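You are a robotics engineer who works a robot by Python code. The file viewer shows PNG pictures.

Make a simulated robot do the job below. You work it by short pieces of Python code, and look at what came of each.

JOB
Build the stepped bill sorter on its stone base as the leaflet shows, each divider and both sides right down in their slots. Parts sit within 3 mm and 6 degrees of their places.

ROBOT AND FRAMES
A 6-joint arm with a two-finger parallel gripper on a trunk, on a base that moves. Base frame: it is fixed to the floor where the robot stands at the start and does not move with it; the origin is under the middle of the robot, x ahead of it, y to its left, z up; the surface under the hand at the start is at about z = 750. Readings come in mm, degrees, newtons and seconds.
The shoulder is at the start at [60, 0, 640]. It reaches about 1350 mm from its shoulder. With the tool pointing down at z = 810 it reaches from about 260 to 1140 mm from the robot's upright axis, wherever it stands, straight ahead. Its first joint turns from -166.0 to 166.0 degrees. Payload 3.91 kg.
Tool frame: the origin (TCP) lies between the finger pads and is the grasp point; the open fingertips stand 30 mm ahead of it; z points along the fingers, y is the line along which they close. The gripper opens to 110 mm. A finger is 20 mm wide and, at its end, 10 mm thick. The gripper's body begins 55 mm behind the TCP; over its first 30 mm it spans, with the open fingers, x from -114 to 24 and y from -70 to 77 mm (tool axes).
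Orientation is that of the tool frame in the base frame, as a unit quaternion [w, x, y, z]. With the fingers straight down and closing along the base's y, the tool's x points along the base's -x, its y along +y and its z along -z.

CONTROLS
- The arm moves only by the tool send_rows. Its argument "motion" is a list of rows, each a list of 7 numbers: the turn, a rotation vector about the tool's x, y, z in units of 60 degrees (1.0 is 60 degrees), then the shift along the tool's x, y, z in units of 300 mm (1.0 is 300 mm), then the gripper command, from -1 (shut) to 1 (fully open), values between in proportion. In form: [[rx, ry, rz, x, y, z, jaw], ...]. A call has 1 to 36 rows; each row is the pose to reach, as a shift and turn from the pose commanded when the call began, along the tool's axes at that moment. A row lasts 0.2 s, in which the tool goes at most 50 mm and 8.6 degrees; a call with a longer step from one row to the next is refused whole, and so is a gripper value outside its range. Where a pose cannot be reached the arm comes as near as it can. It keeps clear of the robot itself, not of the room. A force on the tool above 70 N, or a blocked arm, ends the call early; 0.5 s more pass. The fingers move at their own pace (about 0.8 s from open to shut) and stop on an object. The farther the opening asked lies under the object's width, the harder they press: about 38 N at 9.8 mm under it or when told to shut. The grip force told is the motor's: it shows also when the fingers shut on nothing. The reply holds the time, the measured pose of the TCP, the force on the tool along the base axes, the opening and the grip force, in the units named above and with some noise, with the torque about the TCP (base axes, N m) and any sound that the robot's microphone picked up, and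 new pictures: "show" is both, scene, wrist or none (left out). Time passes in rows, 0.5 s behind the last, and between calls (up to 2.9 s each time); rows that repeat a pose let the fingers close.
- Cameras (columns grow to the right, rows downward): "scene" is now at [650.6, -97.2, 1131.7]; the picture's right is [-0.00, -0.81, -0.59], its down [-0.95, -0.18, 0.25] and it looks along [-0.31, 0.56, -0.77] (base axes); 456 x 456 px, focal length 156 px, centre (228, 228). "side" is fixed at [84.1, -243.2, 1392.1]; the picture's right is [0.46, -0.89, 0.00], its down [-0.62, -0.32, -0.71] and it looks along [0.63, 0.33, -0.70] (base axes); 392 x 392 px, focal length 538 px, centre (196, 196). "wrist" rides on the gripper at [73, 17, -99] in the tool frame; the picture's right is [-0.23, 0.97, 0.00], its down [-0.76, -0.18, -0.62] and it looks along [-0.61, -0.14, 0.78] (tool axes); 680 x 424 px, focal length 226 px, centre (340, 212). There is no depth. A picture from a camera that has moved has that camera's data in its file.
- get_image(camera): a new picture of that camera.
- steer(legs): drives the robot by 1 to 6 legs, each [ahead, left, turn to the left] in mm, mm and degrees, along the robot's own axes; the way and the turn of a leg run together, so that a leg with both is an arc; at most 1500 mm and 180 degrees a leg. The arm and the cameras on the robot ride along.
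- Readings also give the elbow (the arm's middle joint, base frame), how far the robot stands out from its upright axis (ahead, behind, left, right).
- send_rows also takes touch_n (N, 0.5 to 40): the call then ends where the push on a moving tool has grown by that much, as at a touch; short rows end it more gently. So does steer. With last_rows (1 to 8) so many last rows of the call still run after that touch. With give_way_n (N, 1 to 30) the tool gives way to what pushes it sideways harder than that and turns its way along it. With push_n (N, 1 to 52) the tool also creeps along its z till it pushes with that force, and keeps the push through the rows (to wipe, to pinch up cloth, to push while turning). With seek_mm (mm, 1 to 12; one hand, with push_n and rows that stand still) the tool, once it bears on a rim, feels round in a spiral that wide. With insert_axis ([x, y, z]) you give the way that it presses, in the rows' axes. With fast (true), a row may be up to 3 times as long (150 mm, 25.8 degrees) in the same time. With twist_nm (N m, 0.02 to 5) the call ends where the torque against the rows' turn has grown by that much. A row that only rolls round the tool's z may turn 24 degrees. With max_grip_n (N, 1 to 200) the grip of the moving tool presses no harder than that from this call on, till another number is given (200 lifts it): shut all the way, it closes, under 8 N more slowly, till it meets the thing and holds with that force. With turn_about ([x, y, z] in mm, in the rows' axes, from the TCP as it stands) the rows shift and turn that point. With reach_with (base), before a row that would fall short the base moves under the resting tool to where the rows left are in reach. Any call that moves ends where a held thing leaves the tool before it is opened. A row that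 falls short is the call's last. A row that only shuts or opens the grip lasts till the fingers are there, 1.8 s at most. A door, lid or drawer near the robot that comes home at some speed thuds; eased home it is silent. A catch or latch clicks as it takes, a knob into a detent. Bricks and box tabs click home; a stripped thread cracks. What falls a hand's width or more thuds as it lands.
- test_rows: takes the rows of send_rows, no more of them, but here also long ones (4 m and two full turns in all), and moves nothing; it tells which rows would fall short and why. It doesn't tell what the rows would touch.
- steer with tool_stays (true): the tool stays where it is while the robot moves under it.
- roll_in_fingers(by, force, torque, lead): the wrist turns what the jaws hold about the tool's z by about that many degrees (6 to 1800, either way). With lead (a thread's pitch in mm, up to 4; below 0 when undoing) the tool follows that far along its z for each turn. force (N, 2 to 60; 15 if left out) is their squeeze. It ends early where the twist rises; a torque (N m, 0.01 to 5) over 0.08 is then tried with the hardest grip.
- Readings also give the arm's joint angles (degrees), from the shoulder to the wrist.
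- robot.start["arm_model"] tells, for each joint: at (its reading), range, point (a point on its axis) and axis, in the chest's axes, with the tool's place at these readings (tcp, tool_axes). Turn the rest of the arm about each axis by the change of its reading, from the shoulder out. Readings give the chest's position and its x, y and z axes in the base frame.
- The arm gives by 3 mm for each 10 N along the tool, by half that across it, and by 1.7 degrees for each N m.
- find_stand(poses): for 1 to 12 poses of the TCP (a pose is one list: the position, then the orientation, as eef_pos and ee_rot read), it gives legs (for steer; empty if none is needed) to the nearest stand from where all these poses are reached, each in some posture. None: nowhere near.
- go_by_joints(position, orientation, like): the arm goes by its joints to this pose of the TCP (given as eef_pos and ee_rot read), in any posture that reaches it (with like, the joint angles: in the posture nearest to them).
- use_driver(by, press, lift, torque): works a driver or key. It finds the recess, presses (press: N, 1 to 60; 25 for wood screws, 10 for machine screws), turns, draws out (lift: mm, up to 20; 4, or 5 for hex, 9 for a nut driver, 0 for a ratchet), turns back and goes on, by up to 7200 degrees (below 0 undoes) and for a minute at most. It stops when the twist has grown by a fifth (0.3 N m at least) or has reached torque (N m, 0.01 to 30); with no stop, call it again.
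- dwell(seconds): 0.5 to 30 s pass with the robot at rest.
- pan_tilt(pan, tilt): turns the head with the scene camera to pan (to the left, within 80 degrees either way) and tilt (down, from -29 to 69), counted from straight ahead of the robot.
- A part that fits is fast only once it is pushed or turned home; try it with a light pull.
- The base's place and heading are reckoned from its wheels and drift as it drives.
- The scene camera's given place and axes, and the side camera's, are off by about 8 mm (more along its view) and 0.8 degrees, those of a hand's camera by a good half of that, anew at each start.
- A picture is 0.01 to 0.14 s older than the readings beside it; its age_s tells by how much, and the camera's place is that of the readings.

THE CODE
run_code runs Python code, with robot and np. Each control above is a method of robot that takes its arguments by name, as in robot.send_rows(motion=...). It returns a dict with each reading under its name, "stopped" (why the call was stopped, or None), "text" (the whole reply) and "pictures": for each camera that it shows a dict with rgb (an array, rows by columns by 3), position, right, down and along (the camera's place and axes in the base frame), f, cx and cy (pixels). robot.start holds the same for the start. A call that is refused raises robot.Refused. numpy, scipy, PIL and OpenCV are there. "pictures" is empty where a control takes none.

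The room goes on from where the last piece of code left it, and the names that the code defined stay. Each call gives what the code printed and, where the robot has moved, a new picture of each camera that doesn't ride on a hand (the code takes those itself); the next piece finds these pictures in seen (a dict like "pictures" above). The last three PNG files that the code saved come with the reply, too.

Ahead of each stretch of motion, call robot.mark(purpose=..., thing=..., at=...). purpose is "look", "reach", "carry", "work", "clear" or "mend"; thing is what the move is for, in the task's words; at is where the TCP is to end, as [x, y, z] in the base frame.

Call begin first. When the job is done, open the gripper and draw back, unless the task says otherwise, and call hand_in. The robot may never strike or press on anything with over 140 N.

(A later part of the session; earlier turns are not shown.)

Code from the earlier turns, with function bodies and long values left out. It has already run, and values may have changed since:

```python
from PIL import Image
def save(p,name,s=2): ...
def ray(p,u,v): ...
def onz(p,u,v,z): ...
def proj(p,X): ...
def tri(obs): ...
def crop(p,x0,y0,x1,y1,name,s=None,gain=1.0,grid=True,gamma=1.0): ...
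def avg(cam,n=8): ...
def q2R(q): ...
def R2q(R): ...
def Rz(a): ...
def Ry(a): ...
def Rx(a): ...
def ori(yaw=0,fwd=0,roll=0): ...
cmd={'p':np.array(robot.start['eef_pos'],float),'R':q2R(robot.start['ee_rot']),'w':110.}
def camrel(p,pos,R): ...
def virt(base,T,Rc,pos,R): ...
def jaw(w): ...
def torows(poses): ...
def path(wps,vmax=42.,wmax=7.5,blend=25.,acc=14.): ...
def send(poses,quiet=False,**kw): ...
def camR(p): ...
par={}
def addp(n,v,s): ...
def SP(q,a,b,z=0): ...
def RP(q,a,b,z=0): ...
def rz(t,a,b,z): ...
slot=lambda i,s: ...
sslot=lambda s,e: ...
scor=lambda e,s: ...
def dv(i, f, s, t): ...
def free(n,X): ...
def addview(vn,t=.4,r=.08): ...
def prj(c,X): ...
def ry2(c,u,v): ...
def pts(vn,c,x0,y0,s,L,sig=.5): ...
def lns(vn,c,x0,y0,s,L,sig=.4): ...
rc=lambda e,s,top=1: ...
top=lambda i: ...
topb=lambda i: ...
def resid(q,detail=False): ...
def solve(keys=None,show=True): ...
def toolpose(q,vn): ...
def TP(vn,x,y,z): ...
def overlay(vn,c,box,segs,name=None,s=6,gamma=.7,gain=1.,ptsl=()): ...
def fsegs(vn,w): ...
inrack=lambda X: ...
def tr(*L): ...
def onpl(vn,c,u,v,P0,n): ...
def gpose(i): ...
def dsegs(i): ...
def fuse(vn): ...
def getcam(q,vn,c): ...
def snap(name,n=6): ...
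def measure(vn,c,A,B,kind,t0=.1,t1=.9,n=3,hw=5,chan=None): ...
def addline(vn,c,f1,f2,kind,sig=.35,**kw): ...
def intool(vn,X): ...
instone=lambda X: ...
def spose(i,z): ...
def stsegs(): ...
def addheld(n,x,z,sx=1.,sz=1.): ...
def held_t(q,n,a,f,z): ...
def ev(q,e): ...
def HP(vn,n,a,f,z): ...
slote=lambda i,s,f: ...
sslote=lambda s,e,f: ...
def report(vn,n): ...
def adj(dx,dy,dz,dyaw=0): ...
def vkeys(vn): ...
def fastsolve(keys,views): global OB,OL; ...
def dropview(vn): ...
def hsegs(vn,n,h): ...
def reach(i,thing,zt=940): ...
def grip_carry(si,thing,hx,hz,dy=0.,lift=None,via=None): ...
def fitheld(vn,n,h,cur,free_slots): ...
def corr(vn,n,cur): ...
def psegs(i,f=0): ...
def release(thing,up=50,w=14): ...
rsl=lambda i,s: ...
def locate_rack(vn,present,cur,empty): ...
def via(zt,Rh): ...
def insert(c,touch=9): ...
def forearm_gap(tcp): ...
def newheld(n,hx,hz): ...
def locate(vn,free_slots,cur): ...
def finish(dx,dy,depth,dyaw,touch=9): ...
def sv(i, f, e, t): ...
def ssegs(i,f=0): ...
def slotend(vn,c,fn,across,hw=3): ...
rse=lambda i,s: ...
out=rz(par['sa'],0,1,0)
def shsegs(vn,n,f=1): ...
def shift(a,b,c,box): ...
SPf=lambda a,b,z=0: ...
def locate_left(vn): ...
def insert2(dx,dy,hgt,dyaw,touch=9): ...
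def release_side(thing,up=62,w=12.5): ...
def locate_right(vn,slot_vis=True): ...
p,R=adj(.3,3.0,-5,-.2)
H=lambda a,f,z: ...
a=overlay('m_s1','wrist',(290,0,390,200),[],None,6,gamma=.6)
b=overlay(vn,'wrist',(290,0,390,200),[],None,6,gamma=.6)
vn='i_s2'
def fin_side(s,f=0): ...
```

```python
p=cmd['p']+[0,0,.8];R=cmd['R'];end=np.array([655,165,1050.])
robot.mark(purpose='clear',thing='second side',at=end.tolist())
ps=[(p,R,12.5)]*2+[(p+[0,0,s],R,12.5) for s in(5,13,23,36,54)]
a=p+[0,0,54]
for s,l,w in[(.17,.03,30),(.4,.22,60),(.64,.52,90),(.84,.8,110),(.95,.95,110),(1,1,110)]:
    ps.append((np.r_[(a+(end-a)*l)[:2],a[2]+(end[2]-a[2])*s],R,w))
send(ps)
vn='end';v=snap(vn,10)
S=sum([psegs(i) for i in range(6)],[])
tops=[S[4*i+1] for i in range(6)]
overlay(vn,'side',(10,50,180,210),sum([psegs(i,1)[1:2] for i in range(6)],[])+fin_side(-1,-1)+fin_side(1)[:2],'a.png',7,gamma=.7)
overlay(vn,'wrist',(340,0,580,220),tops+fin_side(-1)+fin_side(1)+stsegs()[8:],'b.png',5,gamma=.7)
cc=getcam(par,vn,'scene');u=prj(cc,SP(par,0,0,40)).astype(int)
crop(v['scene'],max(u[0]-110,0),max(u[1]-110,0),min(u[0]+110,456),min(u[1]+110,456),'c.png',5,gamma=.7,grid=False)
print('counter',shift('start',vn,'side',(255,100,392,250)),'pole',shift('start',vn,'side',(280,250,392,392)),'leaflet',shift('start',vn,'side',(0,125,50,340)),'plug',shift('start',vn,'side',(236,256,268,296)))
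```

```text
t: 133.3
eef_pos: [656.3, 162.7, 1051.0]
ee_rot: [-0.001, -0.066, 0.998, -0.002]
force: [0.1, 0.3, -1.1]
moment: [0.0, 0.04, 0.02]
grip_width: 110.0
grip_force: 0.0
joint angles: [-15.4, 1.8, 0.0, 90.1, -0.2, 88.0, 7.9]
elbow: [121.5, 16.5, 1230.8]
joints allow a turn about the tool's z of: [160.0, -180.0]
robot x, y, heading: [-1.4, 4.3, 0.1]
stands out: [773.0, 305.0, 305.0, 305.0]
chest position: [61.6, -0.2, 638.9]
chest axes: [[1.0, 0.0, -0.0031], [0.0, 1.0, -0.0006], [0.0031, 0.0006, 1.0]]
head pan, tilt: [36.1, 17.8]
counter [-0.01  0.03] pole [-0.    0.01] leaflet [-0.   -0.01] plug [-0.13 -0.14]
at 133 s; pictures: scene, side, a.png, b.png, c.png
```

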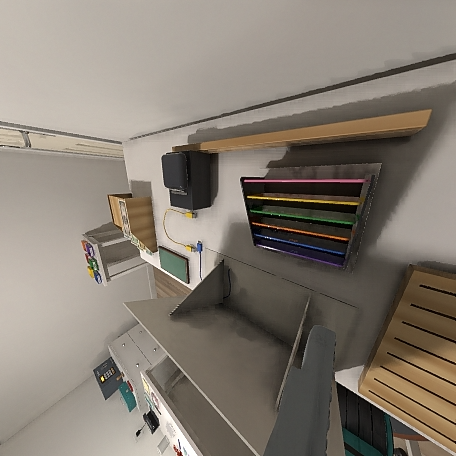

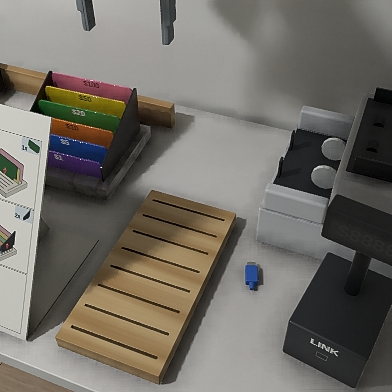

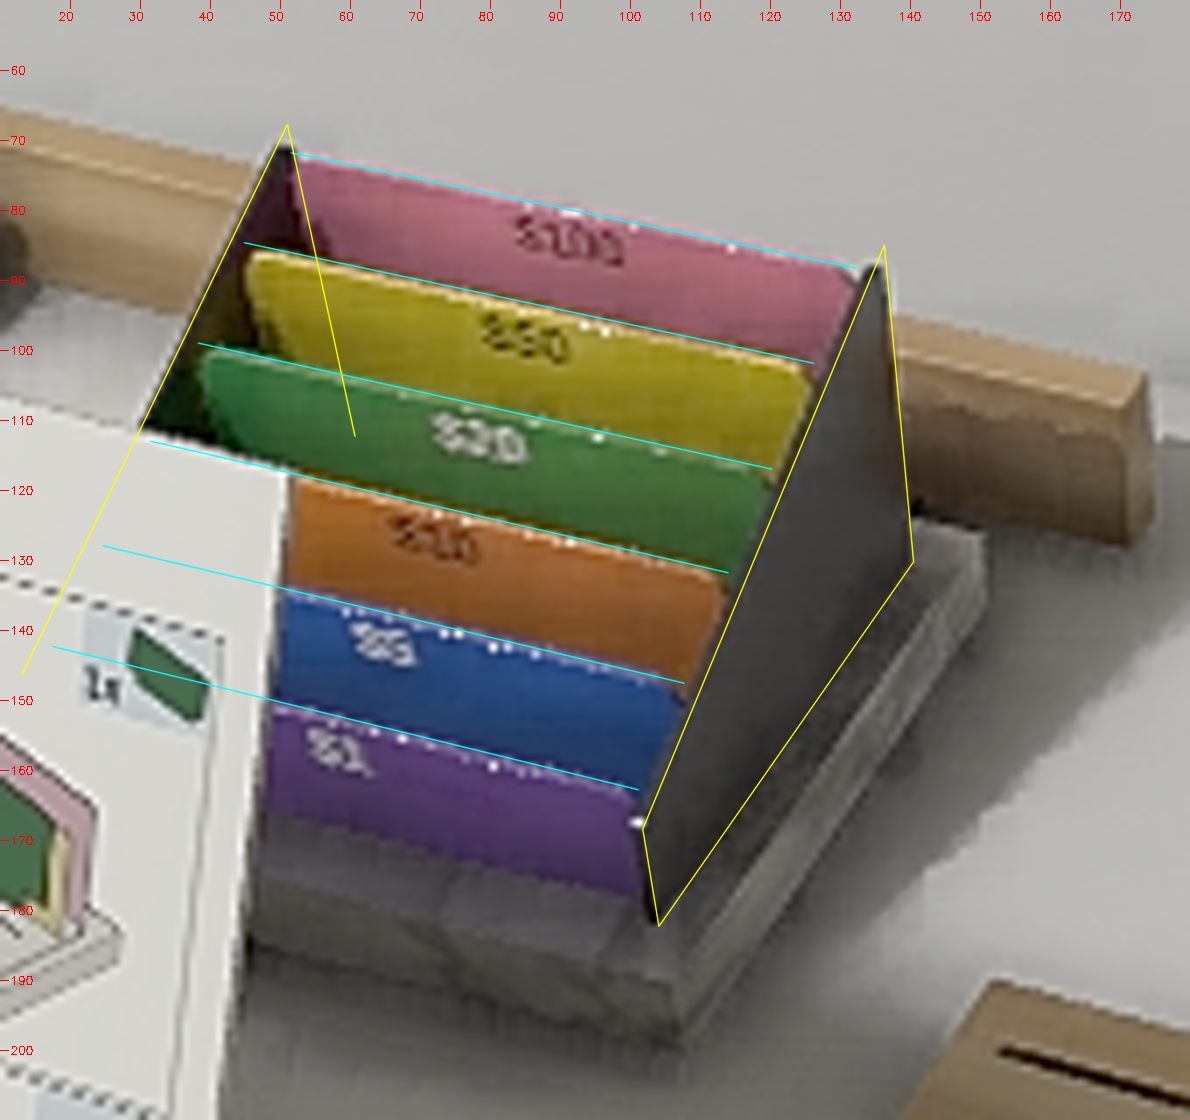

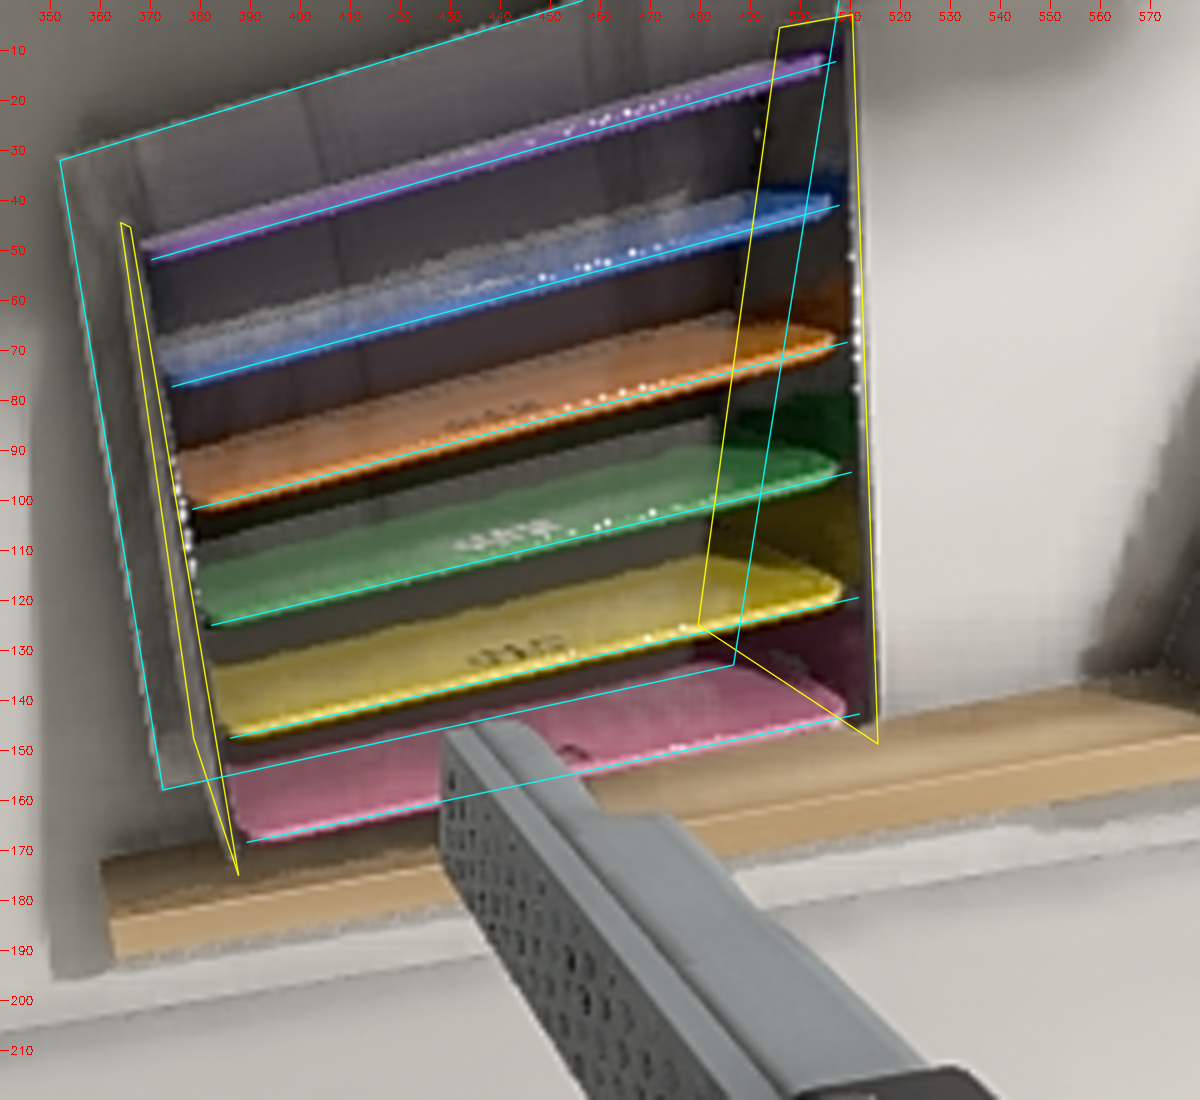

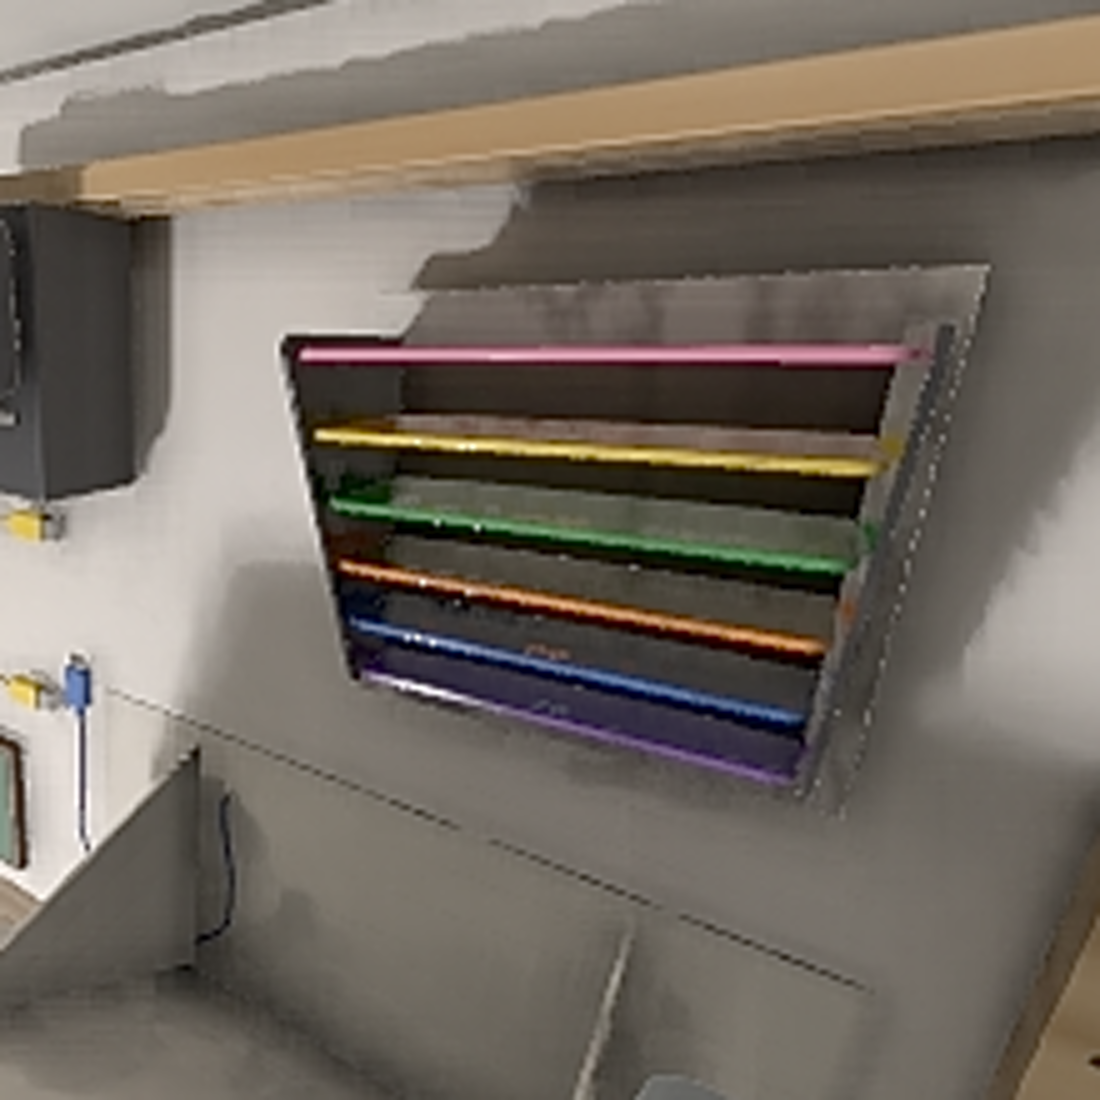

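Request:
hand_in()

```text
Handed in.
```

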